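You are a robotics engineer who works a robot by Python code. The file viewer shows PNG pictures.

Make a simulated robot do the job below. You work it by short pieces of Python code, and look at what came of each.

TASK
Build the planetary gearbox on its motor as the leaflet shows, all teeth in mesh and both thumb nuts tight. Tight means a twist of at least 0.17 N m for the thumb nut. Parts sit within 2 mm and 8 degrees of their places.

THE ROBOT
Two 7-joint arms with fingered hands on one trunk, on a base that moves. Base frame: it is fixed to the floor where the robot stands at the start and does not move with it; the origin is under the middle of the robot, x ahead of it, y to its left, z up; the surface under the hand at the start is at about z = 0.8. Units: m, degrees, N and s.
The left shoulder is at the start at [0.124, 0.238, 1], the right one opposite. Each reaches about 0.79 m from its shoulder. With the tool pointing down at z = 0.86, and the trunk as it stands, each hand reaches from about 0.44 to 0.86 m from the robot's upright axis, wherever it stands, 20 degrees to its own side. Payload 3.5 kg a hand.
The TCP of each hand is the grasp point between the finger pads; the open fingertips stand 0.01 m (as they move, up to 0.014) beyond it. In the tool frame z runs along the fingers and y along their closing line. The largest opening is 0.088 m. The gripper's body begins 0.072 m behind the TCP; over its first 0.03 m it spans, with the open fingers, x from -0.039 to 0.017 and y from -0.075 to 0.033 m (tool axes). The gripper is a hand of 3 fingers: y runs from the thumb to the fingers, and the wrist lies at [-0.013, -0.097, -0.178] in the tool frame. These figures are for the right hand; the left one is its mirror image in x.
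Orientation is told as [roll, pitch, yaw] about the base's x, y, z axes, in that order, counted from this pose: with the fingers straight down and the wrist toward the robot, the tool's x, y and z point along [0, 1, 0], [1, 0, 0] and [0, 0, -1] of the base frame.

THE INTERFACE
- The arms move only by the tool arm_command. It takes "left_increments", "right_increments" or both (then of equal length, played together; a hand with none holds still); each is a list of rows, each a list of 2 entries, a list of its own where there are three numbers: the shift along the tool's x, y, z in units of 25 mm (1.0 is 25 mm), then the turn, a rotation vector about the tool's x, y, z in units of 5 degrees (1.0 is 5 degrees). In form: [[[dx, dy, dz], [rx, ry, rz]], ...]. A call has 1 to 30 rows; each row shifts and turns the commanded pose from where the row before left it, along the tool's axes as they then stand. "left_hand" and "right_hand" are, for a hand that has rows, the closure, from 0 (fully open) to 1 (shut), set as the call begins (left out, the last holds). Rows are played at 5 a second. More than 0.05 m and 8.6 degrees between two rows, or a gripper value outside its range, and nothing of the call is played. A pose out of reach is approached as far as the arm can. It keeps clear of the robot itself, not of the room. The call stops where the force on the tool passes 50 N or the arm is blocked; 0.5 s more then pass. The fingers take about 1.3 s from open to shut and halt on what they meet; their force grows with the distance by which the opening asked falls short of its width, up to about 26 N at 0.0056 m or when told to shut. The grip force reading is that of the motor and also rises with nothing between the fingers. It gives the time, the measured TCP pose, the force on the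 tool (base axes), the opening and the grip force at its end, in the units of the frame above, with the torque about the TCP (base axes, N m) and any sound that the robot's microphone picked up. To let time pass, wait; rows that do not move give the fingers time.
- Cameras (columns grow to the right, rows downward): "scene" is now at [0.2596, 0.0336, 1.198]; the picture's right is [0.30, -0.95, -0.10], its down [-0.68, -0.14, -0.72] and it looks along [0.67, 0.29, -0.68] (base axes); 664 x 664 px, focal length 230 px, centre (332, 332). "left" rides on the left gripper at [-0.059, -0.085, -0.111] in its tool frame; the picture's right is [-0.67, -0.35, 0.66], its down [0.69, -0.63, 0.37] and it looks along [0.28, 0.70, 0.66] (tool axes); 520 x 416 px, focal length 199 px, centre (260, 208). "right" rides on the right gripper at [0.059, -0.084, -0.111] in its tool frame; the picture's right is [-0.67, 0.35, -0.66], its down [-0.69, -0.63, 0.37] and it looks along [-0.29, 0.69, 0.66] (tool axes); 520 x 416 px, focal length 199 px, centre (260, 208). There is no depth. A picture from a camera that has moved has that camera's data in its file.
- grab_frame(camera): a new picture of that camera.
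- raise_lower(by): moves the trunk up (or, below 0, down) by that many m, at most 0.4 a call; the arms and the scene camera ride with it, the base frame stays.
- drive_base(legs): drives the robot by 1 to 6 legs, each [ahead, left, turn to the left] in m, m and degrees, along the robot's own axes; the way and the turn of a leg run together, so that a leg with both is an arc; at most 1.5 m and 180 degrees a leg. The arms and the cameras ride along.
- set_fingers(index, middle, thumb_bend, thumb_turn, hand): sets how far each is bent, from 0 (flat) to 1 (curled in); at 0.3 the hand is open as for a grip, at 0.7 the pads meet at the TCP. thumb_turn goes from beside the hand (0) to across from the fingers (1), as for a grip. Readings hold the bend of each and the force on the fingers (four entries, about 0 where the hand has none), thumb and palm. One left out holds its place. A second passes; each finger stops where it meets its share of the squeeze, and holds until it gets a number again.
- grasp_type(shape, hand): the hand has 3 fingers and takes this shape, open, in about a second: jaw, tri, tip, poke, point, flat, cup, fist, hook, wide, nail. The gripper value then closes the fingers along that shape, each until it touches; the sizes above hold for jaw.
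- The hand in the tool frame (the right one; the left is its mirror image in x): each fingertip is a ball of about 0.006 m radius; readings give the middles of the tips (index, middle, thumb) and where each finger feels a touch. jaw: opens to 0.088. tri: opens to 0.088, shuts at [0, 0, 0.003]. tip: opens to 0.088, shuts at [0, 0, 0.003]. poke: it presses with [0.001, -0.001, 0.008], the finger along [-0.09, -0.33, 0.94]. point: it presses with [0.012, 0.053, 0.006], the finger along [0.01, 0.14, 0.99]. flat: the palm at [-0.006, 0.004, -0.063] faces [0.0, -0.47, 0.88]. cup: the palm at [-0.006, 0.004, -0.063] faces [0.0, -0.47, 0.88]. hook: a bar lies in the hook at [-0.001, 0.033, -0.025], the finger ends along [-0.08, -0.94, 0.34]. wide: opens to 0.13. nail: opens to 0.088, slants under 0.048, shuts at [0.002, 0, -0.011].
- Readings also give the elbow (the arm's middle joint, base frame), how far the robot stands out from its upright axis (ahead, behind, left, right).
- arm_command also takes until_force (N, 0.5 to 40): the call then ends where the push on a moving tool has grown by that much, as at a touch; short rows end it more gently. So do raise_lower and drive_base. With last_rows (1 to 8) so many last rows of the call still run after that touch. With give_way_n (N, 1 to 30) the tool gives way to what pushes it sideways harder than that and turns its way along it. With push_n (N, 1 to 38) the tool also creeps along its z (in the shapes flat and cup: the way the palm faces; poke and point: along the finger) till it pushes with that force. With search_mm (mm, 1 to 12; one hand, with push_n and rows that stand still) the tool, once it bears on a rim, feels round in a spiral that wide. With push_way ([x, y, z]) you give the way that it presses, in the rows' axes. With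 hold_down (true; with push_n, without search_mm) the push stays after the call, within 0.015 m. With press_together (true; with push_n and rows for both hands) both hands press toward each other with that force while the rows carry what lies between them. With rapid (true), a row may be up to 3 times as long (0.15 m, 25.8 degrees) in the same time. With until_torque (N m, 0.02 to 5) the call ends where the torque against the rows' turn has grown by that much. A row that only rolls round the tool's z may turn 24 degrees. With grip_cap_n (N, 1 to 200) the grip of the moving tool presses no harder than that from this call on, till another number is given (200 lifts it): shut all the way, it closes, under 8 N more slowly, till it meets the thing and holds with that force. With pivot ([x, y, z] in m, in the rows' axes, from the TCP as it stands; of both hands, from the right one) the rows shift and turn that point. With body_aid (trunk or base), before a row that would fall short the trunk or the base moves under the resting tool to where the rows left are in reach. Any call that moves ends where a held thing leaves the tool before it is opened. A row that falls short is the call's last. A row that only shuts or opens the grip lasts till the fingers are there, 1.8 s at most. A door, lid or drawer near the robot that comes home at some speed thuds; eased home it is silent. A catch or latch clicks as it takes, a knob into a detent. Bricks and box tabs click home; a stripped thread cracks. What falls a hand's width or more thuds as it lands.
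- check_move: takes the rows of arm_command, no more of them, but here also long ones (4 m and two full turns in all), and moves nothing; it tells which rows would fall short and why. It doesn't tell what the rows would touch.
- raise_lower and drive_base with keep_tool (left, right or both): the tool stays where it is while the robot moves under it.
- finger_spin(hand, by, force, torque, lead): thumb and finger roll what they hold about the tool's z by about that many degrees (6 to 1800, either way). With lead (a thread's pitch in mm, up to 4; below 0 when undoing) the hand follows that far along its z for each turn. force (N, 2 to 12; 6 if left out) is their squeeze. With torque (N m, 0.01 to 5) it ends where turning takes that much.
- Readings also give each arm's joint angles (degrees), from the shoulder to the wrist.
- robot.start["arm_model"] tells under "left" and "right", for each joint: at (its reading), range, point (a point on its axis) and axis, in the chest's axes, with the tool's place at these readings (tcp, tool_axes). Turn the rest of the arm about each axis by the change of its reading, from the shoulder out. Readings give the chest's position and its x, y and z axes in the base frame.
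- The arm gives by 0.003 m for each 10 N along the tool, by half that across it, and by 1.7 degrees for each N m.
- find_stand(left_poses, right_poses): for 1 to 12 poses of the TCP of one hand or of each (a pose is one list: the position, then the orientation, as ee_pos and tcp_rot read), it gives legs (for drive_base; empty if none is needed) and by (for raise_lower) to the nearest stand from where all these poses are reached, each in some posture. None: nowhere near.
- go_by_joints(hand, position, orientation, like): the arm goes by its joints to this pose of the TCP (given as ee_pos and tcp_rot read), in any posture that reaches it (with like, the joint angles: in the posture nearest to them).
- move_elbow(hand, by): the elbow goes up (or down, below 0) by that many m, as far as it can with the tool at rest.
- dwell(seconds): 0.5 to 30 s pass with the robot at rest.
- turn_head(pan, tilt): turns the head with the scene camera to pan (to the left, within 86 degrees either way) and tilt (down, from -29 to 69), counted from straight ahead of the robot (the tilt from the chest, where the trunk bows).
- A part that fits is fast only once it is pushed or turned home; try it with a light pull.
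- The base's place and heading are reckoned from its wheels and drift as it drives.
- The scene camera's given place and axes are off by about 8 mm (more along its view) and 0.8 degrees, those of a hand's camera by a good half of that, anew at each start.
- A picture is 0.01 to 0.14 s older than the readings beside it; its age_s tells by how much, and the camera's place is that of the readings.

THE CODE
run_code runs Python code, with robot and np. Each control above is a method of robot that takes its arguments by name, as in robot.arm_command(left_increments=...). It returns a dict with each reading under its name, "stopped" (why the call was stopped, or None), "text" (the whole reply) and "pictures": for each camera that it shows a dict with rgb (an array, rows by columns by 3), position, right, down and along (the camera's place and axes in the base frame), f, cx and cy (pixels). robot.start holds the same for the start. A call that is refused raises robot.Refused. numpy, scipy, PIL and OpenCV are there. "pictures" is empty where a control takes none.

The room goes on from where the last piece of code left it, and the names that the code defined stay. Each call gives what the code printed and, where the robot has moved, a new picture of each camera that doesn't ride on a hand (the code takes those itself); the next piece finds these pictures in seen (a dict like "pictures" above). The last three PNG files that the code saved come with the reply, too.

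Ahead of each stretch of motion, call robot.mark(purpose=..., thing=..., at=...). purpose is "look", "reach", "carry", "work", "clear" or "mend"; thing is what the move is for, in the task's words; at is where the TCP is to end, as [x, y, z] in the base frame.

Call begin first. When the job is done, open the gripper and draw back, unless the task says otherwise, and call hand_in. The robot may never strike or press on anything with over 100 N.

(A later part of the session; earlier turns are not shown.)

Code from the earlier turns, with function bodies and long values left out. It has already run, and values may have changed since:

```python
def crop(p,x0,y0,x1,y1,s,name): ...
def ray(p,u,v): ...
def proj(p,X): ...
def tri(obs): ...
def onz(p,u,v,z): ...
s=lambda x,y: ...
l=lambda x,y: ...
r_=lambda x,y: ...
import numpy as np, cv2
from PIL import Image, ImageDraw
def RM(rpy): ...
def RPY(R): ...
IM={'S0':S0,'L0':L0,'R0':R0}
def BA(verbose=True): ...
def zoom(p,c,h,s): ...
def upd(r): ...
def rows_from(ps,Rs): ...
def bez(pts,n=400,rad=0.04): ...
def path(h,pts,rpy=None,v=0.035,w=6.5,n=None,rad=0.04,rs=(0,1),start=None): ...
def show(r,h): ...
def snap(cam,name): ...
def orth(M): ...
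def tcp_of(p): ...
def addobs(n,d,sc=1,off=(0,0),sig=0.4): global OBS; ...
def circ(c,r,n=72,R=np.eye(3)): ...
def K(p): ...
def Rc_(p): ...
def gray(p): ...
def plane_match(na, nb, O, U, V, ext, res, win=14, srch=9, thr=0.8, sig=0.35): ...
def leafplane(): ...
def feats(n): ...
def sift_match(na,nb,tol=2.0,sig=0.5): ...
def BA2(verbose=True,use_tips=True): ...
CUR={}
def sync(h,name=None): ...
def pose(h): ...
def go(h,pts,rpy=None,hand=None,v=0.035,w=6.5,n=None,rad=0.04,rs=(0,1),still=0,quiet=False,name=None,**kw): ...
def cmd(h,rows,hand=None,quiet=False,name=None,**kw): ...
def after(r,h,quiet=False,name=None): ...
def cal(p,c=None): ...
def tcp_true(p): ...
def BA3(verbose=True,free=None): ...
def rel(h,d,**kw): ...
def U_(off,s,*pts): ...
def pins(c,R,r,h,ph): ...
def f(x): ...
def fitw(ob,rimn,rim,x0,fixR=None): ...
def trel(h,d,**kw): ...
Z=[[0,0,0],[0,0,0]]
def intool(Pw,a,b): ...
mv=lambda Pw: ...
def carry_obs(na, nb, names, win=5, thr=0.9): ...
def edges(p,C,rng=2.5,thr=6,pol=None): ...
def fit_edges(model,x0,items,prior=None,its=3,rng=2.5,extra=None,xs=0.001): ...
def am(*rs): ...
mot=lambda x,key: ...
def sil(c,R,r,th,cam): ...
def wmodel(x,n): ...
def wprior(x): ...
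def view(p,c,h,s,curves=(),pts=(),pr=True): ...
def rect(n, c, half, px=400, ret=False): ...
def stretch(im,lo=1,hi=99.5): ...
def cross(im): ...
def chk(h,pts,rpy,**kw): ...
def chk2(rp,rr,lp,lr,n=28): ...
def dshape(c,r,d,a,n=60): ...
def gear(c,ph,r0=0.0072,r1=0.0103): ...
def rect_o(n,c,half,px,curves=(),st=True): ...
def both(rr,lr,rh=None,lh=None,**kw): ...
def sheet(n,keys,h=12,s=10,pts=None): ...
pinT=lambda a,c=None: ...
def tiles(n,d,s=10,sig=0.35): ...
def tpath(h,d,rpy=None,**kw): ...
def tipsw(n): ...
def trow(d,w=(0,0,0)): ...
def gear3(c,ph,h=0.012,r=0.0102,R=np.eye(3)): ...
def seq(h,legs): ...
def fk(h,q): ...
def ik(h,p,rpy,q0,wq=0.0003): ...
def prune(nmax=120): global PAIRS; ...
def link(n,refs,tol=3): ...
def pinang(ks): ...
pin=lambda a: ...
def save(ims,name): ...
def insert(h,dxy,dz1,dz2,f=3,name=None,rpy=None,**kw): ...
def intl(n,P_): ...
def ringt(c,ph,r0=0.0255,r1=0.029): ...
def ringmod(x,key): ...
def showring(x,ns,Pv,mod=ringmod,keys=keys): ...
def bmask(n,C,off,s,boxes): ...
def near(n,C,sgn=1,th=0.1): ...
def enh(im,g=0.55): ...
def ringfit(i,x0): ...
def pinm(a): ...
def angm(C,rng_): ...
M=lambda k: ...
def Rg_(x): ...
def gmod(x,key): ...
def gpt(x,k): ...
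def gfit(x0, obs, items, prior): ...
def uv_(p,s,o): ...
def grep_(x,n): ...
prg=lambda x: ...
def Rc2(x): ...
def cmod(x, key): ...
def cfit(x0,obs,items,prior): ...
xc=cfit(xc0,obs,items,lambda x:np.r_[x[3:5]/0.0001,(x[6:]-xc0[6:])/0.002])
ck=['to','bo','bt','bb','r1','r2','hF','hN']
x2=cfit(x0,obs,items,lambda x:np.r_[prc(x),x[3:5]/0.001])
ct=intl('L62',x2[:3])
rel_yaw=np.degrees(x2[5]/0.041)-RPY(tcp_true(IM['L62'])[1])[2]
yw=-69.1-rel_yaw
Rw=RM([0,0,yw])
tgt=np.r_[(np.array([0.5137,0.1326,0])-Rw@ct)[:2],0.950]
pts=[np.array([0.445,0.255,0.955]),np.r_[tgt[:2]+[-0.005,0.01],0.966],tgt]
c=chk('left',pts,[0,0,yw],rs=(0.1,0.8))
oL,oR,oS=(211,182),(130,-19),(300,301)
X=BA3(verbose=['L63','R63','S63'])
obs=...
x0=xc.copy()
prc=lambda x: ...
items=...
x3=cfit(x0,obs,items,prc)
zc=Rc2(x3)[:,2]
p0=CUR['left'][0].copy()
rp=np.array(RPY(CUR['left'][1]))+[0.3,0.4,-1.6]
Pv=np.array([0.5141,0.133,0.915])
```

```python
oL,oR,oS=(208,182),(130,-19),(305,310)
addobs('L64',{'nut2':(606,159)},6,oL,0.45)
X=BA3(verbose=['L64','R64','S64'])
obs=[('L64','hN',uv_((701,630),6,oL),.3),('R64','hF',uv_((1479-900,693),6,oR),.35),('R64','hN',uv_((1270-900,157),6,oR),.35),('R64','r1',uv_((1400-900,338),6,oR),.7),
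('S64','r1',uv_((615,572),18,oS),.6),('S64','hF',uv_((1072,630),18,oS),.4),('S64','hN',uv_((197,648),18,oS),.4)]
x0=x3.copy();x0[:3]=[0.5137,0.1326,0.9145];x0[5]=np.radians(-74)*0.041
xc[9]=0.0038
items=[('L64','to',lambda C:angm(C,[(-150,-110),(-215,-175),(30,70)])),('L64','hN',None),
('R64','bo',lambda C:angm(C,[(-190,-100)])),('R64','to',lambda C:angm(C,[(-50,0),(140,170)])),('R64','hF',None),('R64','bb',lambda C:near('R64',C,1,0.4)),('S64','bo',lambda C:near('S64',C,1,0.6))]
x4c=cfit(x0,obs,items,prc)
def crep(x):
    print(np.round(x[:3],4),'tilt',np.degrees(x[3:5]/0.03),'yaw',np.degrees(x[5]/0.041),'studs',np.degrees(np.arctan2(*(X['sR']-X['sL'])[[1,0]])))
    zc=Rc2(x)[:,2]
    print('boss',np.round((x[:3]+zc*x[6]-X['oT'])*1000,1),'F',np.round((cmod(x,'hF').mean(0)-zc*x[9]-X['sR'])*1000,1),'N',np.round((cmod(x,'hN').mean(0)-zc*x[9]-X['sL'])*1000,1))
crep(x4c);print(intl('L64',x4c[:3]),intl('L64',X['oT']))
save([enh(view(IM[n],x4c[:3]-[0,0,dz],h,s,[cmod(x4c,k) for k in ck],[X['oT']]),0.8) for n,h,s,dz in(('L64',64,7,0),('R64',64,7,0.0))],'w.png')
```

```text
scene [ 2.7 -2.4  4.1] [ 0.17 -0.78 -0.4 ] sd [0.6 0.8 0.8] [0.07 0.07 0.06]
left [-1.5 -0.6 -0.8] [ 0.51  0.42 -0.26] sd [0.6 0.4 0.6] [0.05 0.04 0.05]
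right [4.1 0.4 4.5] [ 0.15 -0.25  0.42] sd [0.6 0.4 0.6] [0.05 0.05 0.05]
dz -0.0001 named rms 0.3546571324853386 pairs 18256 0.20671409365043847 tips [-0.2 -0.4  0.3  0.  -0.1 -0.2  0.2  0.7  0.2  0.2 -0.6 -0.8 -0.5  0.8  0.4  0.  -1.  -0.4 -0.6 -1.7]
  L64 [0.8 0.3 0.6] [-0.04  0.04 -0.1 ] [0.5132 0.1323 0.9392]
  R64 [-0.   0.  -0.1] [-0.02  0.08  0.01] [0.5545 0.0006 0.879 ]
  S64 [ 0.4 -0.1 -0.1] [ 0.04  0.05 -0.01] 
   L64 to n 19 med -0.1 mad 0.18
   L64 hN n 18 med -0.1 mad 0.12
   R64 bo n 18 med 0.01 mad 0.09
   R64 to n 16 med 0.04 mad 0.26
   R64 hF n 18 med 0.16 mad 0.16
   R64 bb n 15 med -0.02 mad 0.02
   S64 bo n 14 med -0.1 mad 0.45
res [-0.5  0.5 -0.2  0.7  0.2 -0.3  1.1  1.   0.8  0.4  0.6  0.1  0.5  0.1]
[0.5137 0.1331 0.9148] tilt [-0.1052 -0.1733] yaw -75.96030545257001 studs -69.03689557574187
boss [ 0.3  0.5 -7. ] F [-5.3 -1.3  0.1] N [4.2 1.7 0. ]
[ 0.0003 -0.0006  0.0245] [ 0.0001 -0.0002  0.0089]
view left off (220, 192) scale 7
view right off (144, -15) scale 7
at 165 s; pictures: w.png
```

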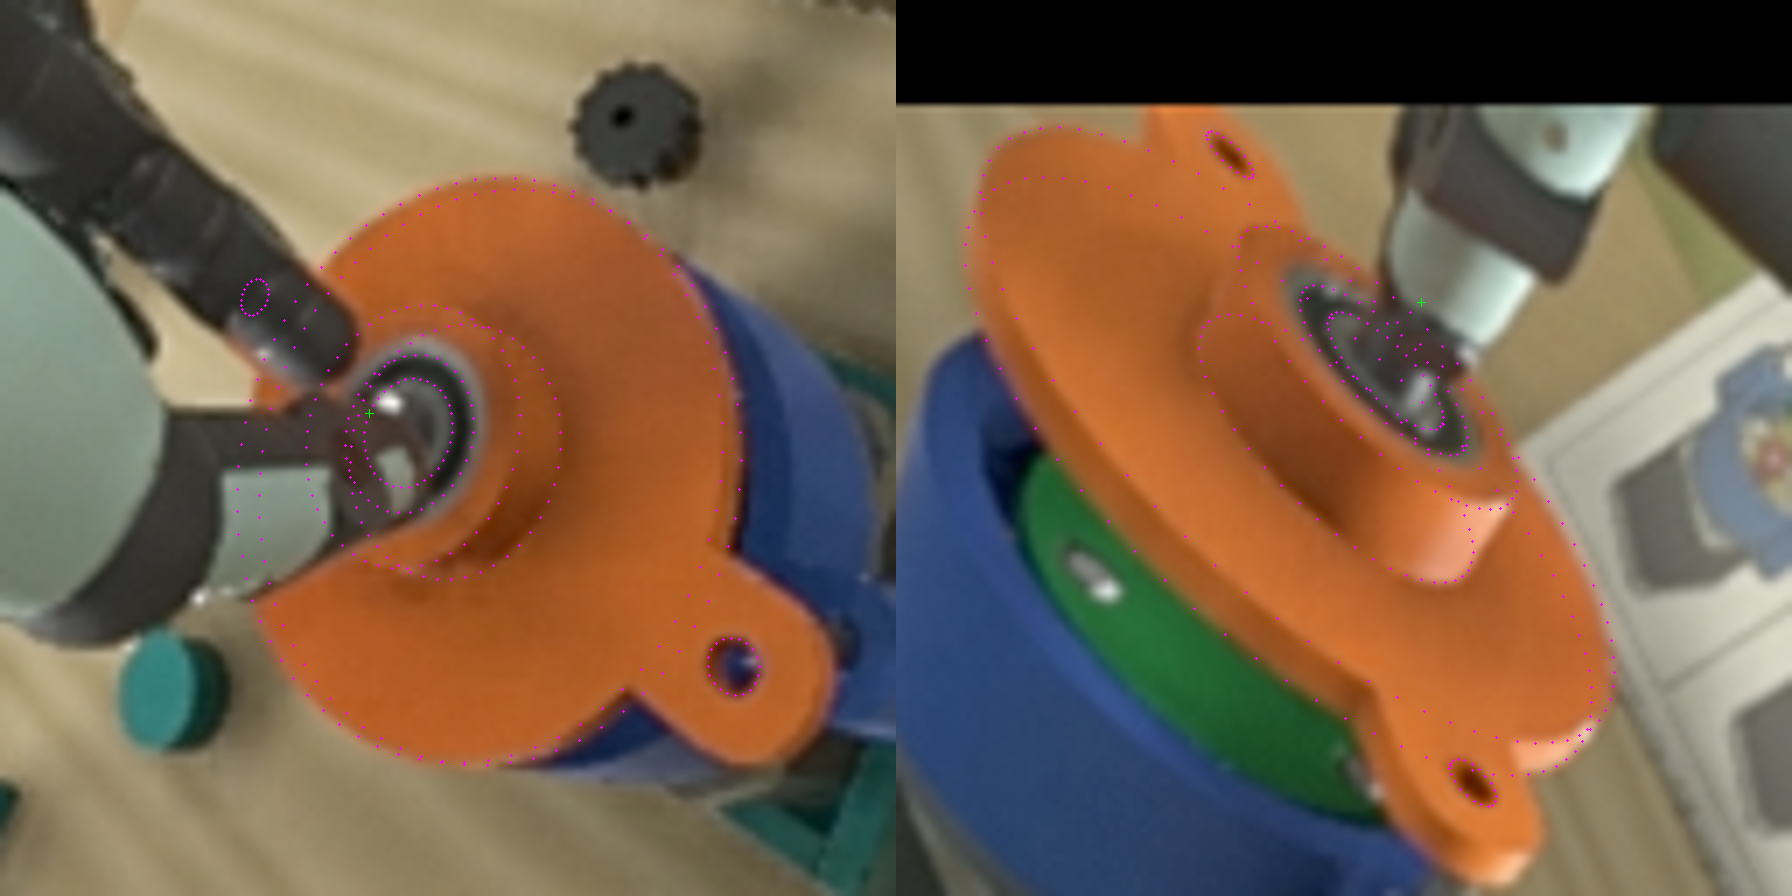

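```python
p0=CUR['left'][0].copy()
robot.mark(purpose="mend",thing="orange cover",at=(p0+[0,0,-0.015]).tolist())
rows=[Z,Z,trow([0,0,0.001])]+[trow([0.0001,0,0.0035])]*3+[trow([0,0,0.0017])]*2
r=cmd('left',rows,hand=0.56,until_force=2.0,name='L65')
print(CUR['left'][0]-p0)
if abs(CUR['left'][0][2]-p0[2])>0.0125:
    r=cmd('left',[Z]*7,hand=1.0,grip_cap_n=4,name='L66')
sync('right','R66');snap('scene','S66')
save([enh(view(IM[n],x4c[:3],64,7,[cmod(x4c,k) for k in ck],[X['oT']]),0.8) for n in ('L66' if 'L66' in IM else 'L65','R66')],'w.png')
```

```text
left t 167.8 stop: None | cam-tcp [0.5119 0.1312 0.9245] [  0.4   0.4 -97.2] read [0.5137, 0.1315, 0.925] [0.5, 0.4, -97.4]
   F [-1.2, 0.3, 0.3] M [0.04, -0.04, 0.03] w 0.0373 grip 0.0 ff [0.0, 0.1, 0.0, 0.0, 0.1, 0.1] tips [[-0.0001, 0.0249, 0.0025], [0.0082, -0.003, -0.0388], [-0.0004, -0.0252, 0.0019]] q [82.1, 59.7, -32.4, 102.2, 143.6, -107.0, -1.6]
   > left joints allow a turn about the tool's z of: [20.0, -180.0]
[-0.0007 -0.001  -0.0141]
left t 169.9 stop: None | cam-tcp [0.5122 0.1312 0.9244] [  0.3   0.4 -97.2] read [0.5139, 0.1314, 0.9248] [0.3, 0.4, -97.2]
   F [-0.4, -0.4, 0.6] M [0.03, 0.01, -0.01] w 0.0232 grip 4.4 ff [4.0, 0.1, 0.1, 0.1, 4.4, 0.0] tips [[-0.0002, 0.0172, 0.0032], [0.0065, -0.0024, -0.0455], [-0.0004, -0.0179, 0.0024]] q [82.1, 59.7, -32.5, 102.2, 143.6, -107.0, -1.6]
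   > left_mean force: [0.01, -0.2, 0.89]
   > left_touch: [[0.0001, 0.0151, 0.0038], -, [-0.0009, -0.0166, 0.0037]]
   > right_mean force: [-0.19, -0.11, -0.04]
   > left joints allow a turn about the tool's z of: [20.0, -180.0]
view left off (209, 190) scale 7
view right off (144, -14) scale 7
at 170 s; pictures: scene, w.png
```

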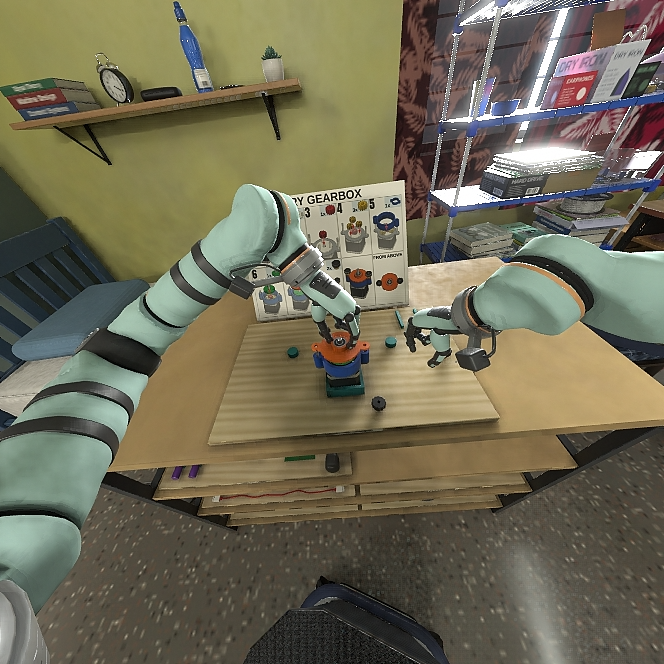

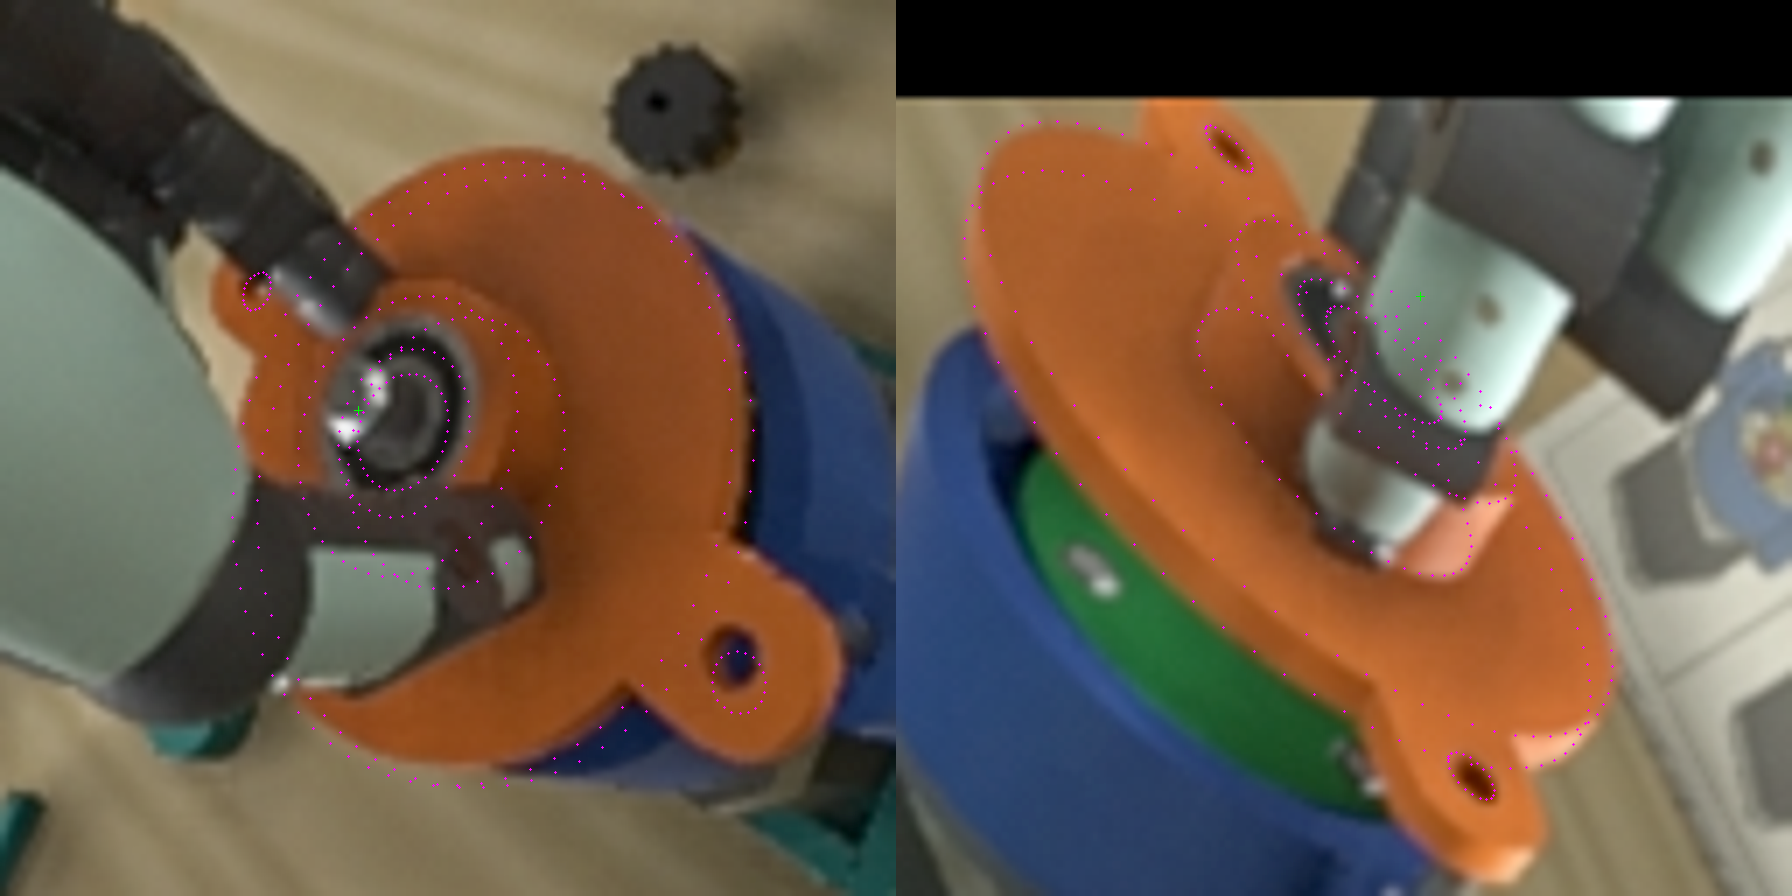

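```python
rows=[trow([0,0,0],[0,0,-a]) for a in (1.5,2.2,2.0,1.3)]
r=cmd('left',rows,name='L67')
sync('right','R67');snap('scene','S67')
link('L67',['L23','L58','L63']);link('R67',['R20','R29']);link('S67',['S52','S54'])
xt=x4c.copy();xt[5]=np.radians(-69.04)*0.041
X=BA3(verbose=['L67'])
save([enh(view(IM[n],x4c[:3],64,7,[cmod(xt,k) for k in ck],[X['oT'],X['sL'],X['sR']]),0.8) for n in ('L67','R67')],'a.png')
save([enh(view(IM[n],x4c[:3],35,18,[cmod(xt,k) for k in ck],[X['oT'],X['sL'],X['sR']]),0.8) for n in ('S67',)],'b.png')
```

```text
left t 171.2 stop: None | cam-tcp [0.513  0.1321 0.9243] [  0.5   0.7 -90.1] read [0.5128, 0.1325, 0.9233] [0.3, 0.7, -90.1]
   F [0.2, -0.9, -1.0] M [0.04, 0.02, 0.02] w 0.0222 grip 4.1 ff [2.8, 0.1, 0.1, 0.0, 2.8, 0.0] tips [[-0.0004, 0.0157, 0.003], [0.0065, -0.0024, -0.0455], [-0.0012, -0.0168, 0.002]] q [81.1, 61.4, -32.1, 105.3, 138.7, -102.7, 3.7]
   > left_touch: [[-0.0003, 0.0155, 0.003], -, [-0.0001, -0.0151, 0.0022]]
   > left joints allow a turn about the tool's z of: [30.0, -180.0]
links L67 [314, 279, 337]
links R67 [376, 175]
links S67 [100, 71]
scene [ 2.7 -2.4  4. ] [ 0.17 -0.79 -0.41] sd [0.6 0.8 0.8] [0.07 0.07 0.06]
left [-1.5 -0.6 -0.9] [ 0.51  0.42 -0.26] sd [0.6 0.4 0.6] [0.05 0.04 0.05]
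right [4.  0.4 4.5] [ 0.16 -0.26  0.41] sd [0.6 0.4 0.6] [0.05 0.05 0.05]
dz -0.0 named rms 0.35510129653792166 pairs 19027 0.20512888606267207 tips [-0.2 -0.4  0.3  0.  -0.1 -0.2  0.2  0.7  0.2  0.2 -0.6 -0.8 -0.5  0.8  0.4  0.  -1.  -0.4 -0.5 -1.8]
  L67 [0.6 1.  0.2] [ 0.03 -0.02 -0.15] [0.5134 0.1331 0.9244]
view left off (209, 187) scale 7
view right off (144, -14) scale 7
view scene off (305, 310) scale 18
at 171 s; pictures: scene, a.png, b.png
```

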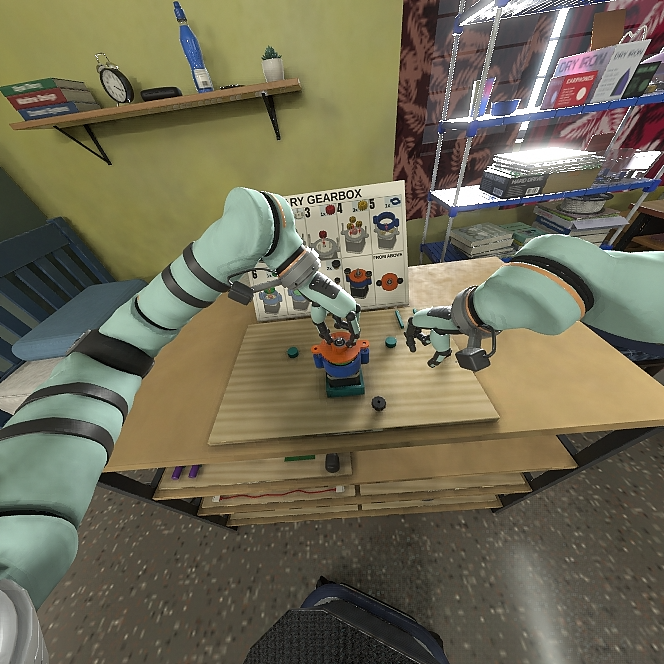

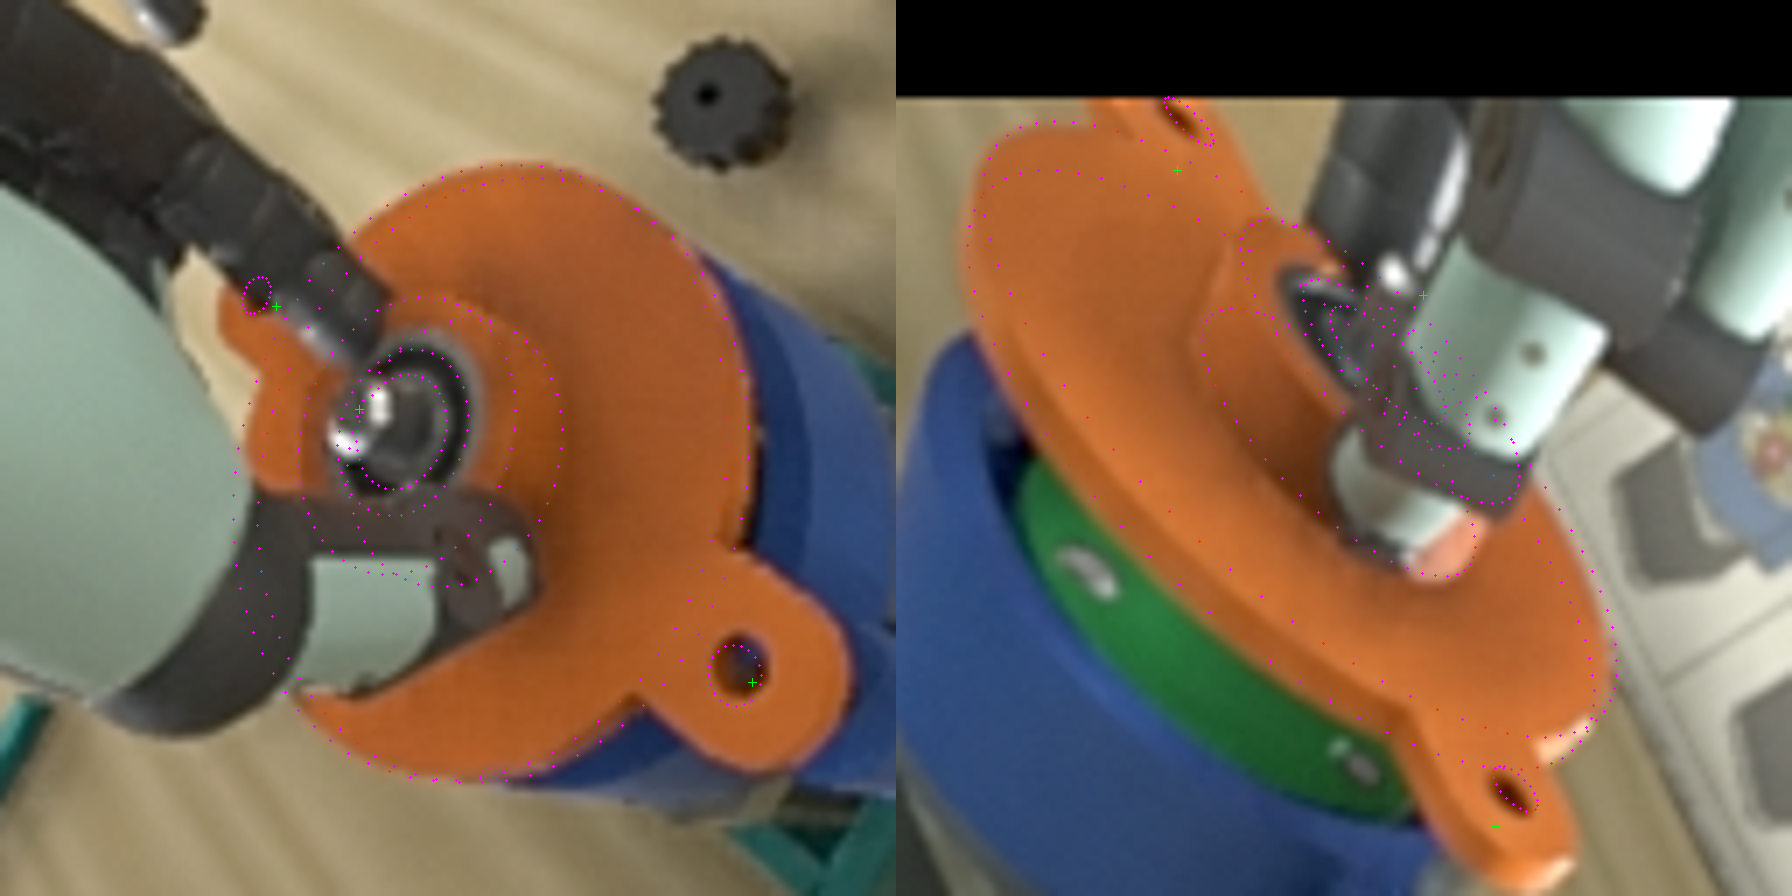

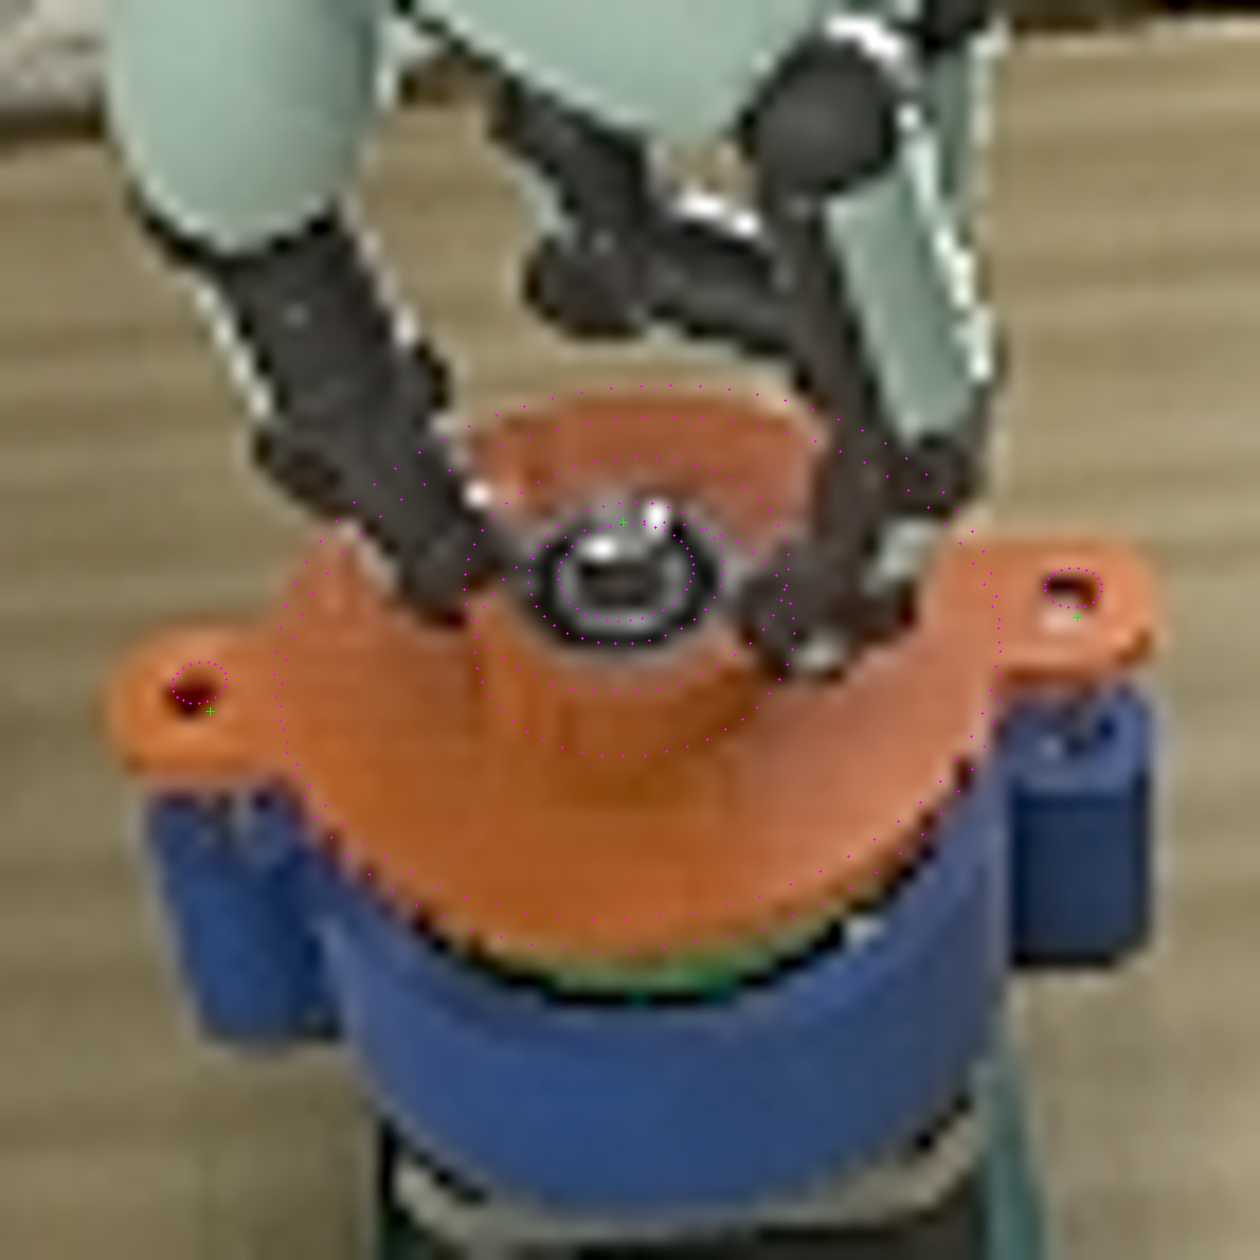

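```python
p0=CUR['left'][0].copy()
robot.mark(purpose="carry",thing="orange cover",at=(p0+[0,0,-0.015]).tolist())
rows=[trow(CUR['left'][1].T@np.array([0,0,-0.0027]))]*6
r=cmd('left',rows,until_force=3,name='L68');print(CUR['left'][0]-p0)
sync('right','R68');snap('scene','S68')
xt[2]=0.9
save([enh(view(IM[n],xt[:3],64,7,[cmod(xt,k) for k in ck],[X['oT'],X['sL'],X['sR']]),0.8) for n in ('L68','R68')],'a.png')
```

```text
left t 172.2 stop: stopped in row 3 (left hand): the force on the tool changed by as much as was asked; the commanded pose now lies on the row's line, as far along as the tool got | cam-tcp [0.5135 0.1331 0.9227] [  0.4   0.7 -90. ] read [0.5136, 0.1339, 0.9235] [0.3, 0.6, -90.2]
   F [-0.5, -0.3, 0.0] M [-0.04, -0.01, -0.04] w 0.0208 grip 3.4 ff [0.1, 0.0, 0.0, 0.0, 0.0, 0.0] tips [[-0.001, 0.0125, 0.0016], [0.0065, -0.0024, -0.0455], [-0.0006, -0.0128, 0.0017]] q [81.1, 61.4, -32.1, 105.2, 138.7, -102.7, 3.5]
   > left joints allow a turn about the tool's z of: [30.0, -180.0]
   > stopped in row 3 (left hand): the force on the tool changed by as much as was asked; the commanded pose now lies on the row's line, as far along as the tool got
[ 0.0005  0.001  -0.0016]
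view left off (219, 190) scale 7
view right off (135, 3) scale 7
at 173 s; pictures: scene, a.png
```

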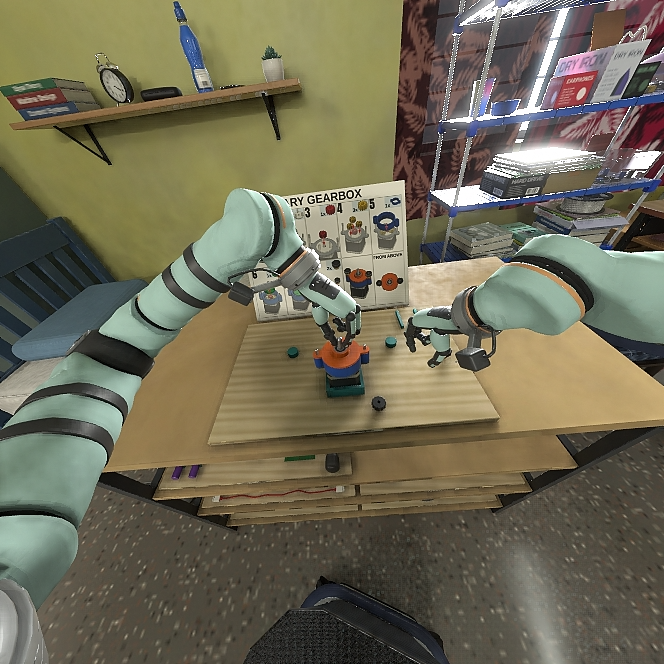

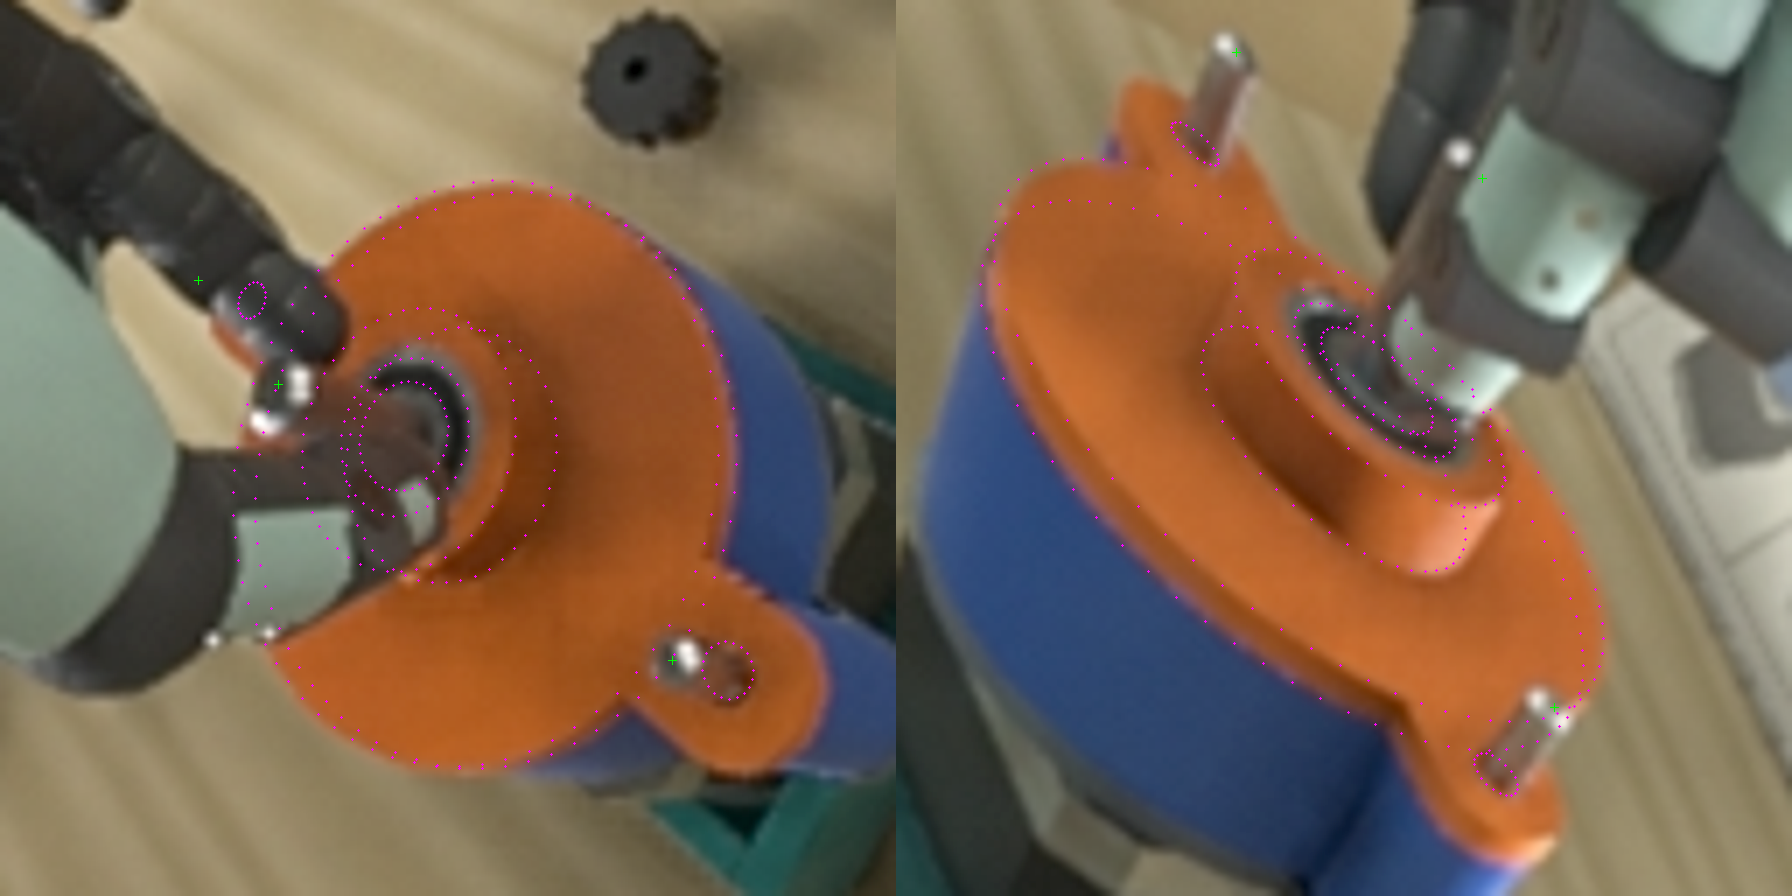

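```python
link('L68',['L23','L58','L63']);link('R68',['R20','R29']);link('S68',['S52','S54'])
n2=X['nut2'];n1=X['nut1c']
def best(P_):
    out=[]
    for n,p in IM.items():
        q=cal(p);d=P_-q['position'];z=d@q['along']
        if z<=0: continue
        uv=proj(q,P_);H,W=p['rgb'].shape[:2]
        if 20<uv[0]<W-20 and 20<uv[1]<H-20: out.append((round(np.degrees(np.arcsin(-d[2]/np.linalg.norm(d)))),n,round(q['f']/z/1000,2)))
    return sorted(out)
print(best(n2)[:25]);print(best(n1)[:30])
ims=[enh(view(IM[n],P_-[0,0,0.008],h,s,[],[P_]),0.7) for n,P_,h,s in(('R68',n2,30,8),('L68',n2,20,12),('R68',n1,20,12))]
save(ims,'a.png')
save([enh(view(IM['L43'],n1-[0,0,0.008],15,16,[],[n1]),0.7),enh(view(IM['S68'],n2-[0,0,0.008],15,16,[],[n2]),0.7),enh(view(IM['L51'],n2-[0,0,0.008],20,12,[],[n2]),0.7)],'b.png')
```

```text
links L68 [332, 298, 333]
links R68 [387, 187]
links S68 [94, 75]
[(26, 'L52', np.float64(0.72)), (26, 'L53', np.float64(0.73)), (26, 'L54', np.float64(0.72)), (29, 'L55', np.float64(0.7)), (32, 'L51', np.float64(0.67)), (34, 'L44', np.float64(1.26)), (35, 'L40', np.float64(1.23)), (38, 'L28', np.float64(0.74)), (38, 'L29', np.float64(0.74)), (38, 'L30', np.float64(0.74)), (38, 'L33', np.float64(0.74)), (38, 'L34', np.float64(0.73)), (38, 'L35', np.float64(0.74)), (46, 'R35', np.float64(1.1)), (48, 'L26', np.float64(0.93)), (50, 'L25', np.float64(0.91)), (50, 'R34', np.float64(1.03)), (51, 'L24', np.float64(0.89)), (51, 'L39', np.float64(0.95)), (52, 'L23', np.float64(0.84)), (52, 'L65', np.float64(0.78)), (52, 'L66', np.float64(0.78)), (52, 'L67', np.float64(0.79)), (52, 'L68', np.float64(0.8)), (52, 'R33', np.float64(1.01))]
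[(16, 'L52', np.float64(0.49)), (16, 'L53', np.float64(0.49)), (16, 'L54', np.float64(0.49)), (18, 'L55', np.float64(0.48)), (20, 'L41', np.float64(0.74)), (20, 'L42', np.float64(0.74)), (20, 'L43', np.float64(0.74)), (20, 'L51', np.float64(0.47)), (25, 'L37', np.float64(0.94)), (25, 'L44', np.float64(0.69)), (26, 'L40', np.float64(0.68)), (27, 'R32', np.float64(1.16)), (28, 'L26', np.float64(0.59)), (28, 'L39', np.float64(0.58)), (28, 'R35', np.float64(0.63)), (29, 'L25', np.float64(0.58)), (29, 'L28', np.float64(0.49)), (29, 'L29', np.float64(0.49)), (29, 'L30', np.float64(0.49)), (29, 'L33', np.float64(0.49)), (29, 'L34', np.float64(0.49)), (29, 'L35', np.float64(0.49)), (29, 'L36', np.float64(0.88)), (29, 'R21', np.float64(1.2)), (29, 'R22', np.float64(1.2)), (29, 'R23', np.float64(1.2)), (29, 'R24', np.float64(1.2)), (29, 'R25', np.float64(1.2)), (29, 'R26', np.float64(1.2)), (29, 'R28', np.float64(1.2))]
view right off (80, 159) scale 8
view left off (293, 182) scale 12
view right off (255, 285) scale 12
view left off (243, 74) scale 16
view scene off (364, 389) scale 16
view left off (211, 182) scale 12
at 173 s; pictures: a.png, b.png
```

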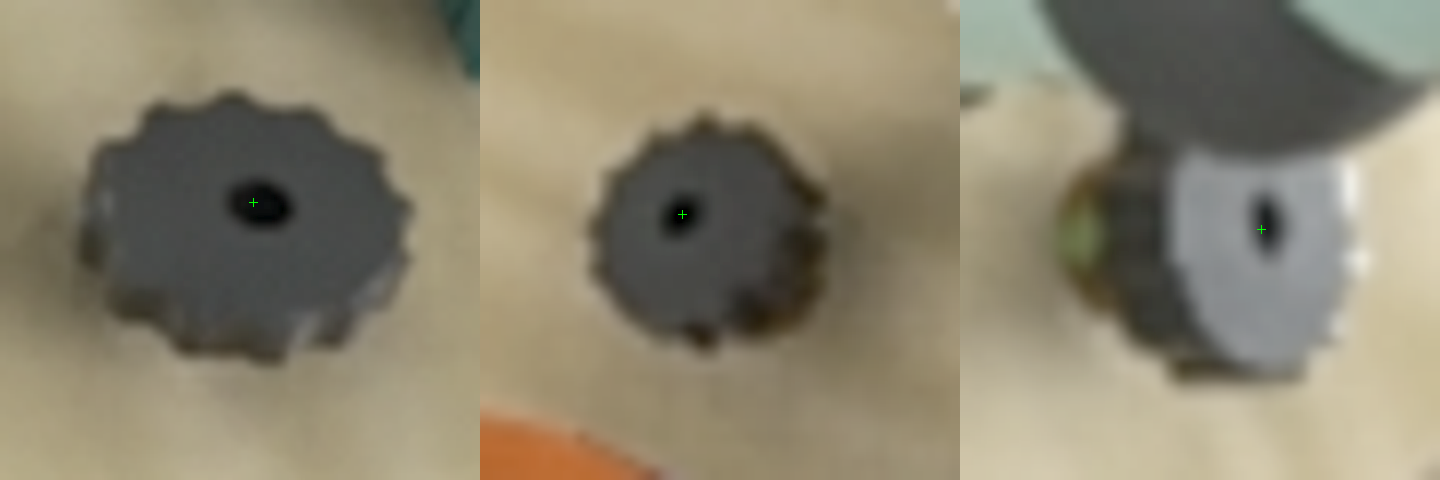

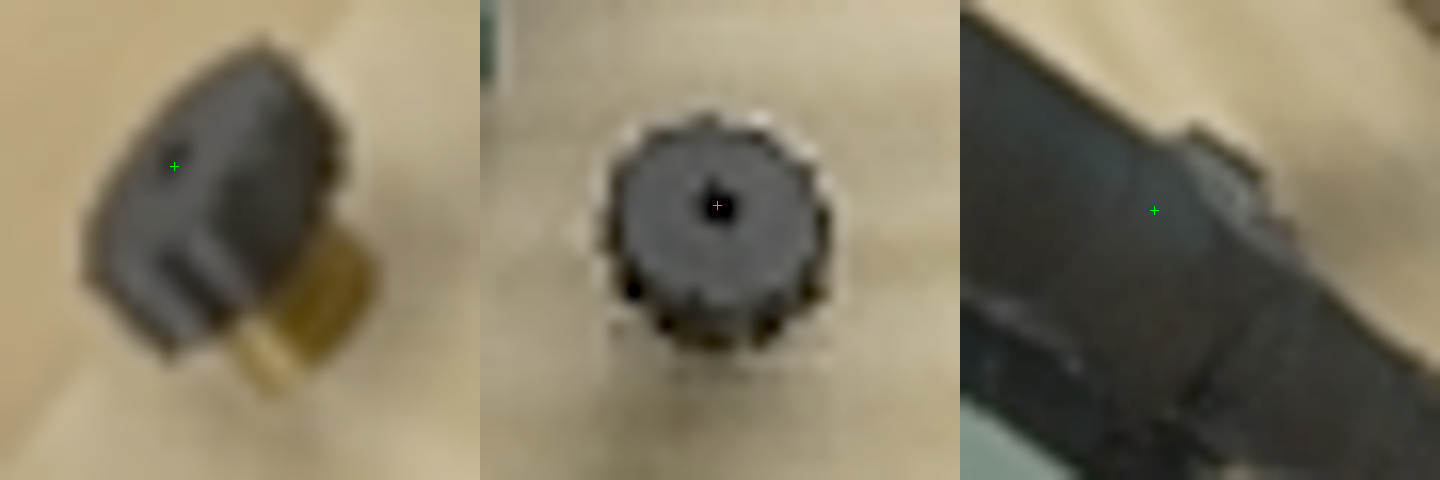

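```python
sync('left');sync('right')
pl=CUR['left'][0].copy();pr_=CUR['right'][0].copy()
lt=np.array([0.582,0.248,0.858])
lr=[Z]+path('left',[pl+[0.012,0,0.022],np.array([0.575,0.17,0.94]),np.array([0.582,0.24,0.90]),lt],[0,0,-90],rad=0.025,n=13)
hv=np.r_[n2[:2],0.852]
rr=path('right',[np.array([0.50,0.025,0.878]),np.r_[n2[:2],0.868],hv],[0,0,-10],n=14,rs=(0,0.85),rad=0.02)
print(chk('right',[np.array([0.50,0.025,0.878]),np.r_[n2[:2],0.868],np.r_[n2[:2],0.828]],[0,0,-10],n=16))
robot.mark(purpose="reach",thing="thumb nut",at=[n2[0],n2[1],0.83])
r=both(rr,lr,rh=0.56,lh=0.62)
if r:
    sync('left','L69');sync('right','R69');snap('scene','S69')
    link('L69',['L23','L58','L51','L67']);link('R69',['R15','R20','R29','R30','R33','R34','R35']);link('S69',['S52','S54'])
    save([enh(view(IM['R69'],n2,55,8,[],[n2]),0.7),np.array(Image.fromarray(IM['L69']['rgb']).resize((900,720),Image.BICUBIC))],'w.png')
```

```text
every row is in reach
14 every row is in reach
right t 177.0 stop: None | cam-tcp [0.4753 0.0591 0.8528] [ 0.  -0.  -9.9] read [0.4745, 0.059, 0.8528] [-0.1, 0.1, -9.9]
   F [0.5, -0.3, -0.2] M [0.01, -0.02, 0.0] w 0.0379 grip 0.0 ff [0.0, 0.1, 0.0, 0.0, 0.1, 0.0] tips [[-0.0004, 0.0252, 0.0022], [-0.0074, -0.0037, -0.0404], [-0.0014, -0.0257, 0.0025]] q [127.9, 29.2, -90.1, 111.3, -142.5, 107.8, -93.5]
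   > left joints allow a turn about the tool's z of: [30.0, -150.0]
   > right joints allow a turn about the tool's z of: [290.0, -80.0]
left t 177.0 stop: None | cam-tcp [0.5813 0.2472 0.8564] [ -0.   -0.2 -90.3] read [0.5812, 0.2477, 0.8564] [0.1, -0.2, -90.2]
   F [0.7, -0.4, 0.2] M [0.0, -0.01, -0.02] w 0.0312 grip 0.1 ff [0.0, 0.1, 0.0, 0.0, 0.0, 0.0] tips [[-0.0004, 0.022, 0.0043], [0.007, -0.0036, -0.0388], [-0.0004, -0.0242, 0.0039]] q [71.3, 63.2, -28.3, 83.9, 141.8, -109.5, -20.9]
   > left joints allow a turn about the tool's z of: [30.0, -150.0]
   > right joints allow a turn about the tool's z of: [290.0, -80.0]
links L69 [124, 87, 65, 114]
links R69 [30, 17, 7, 7, 89, 103, 118]
links S69 [65, 49]
view right off (179, 199) scale 8
at 177 s; pictures: scene, w.png
```

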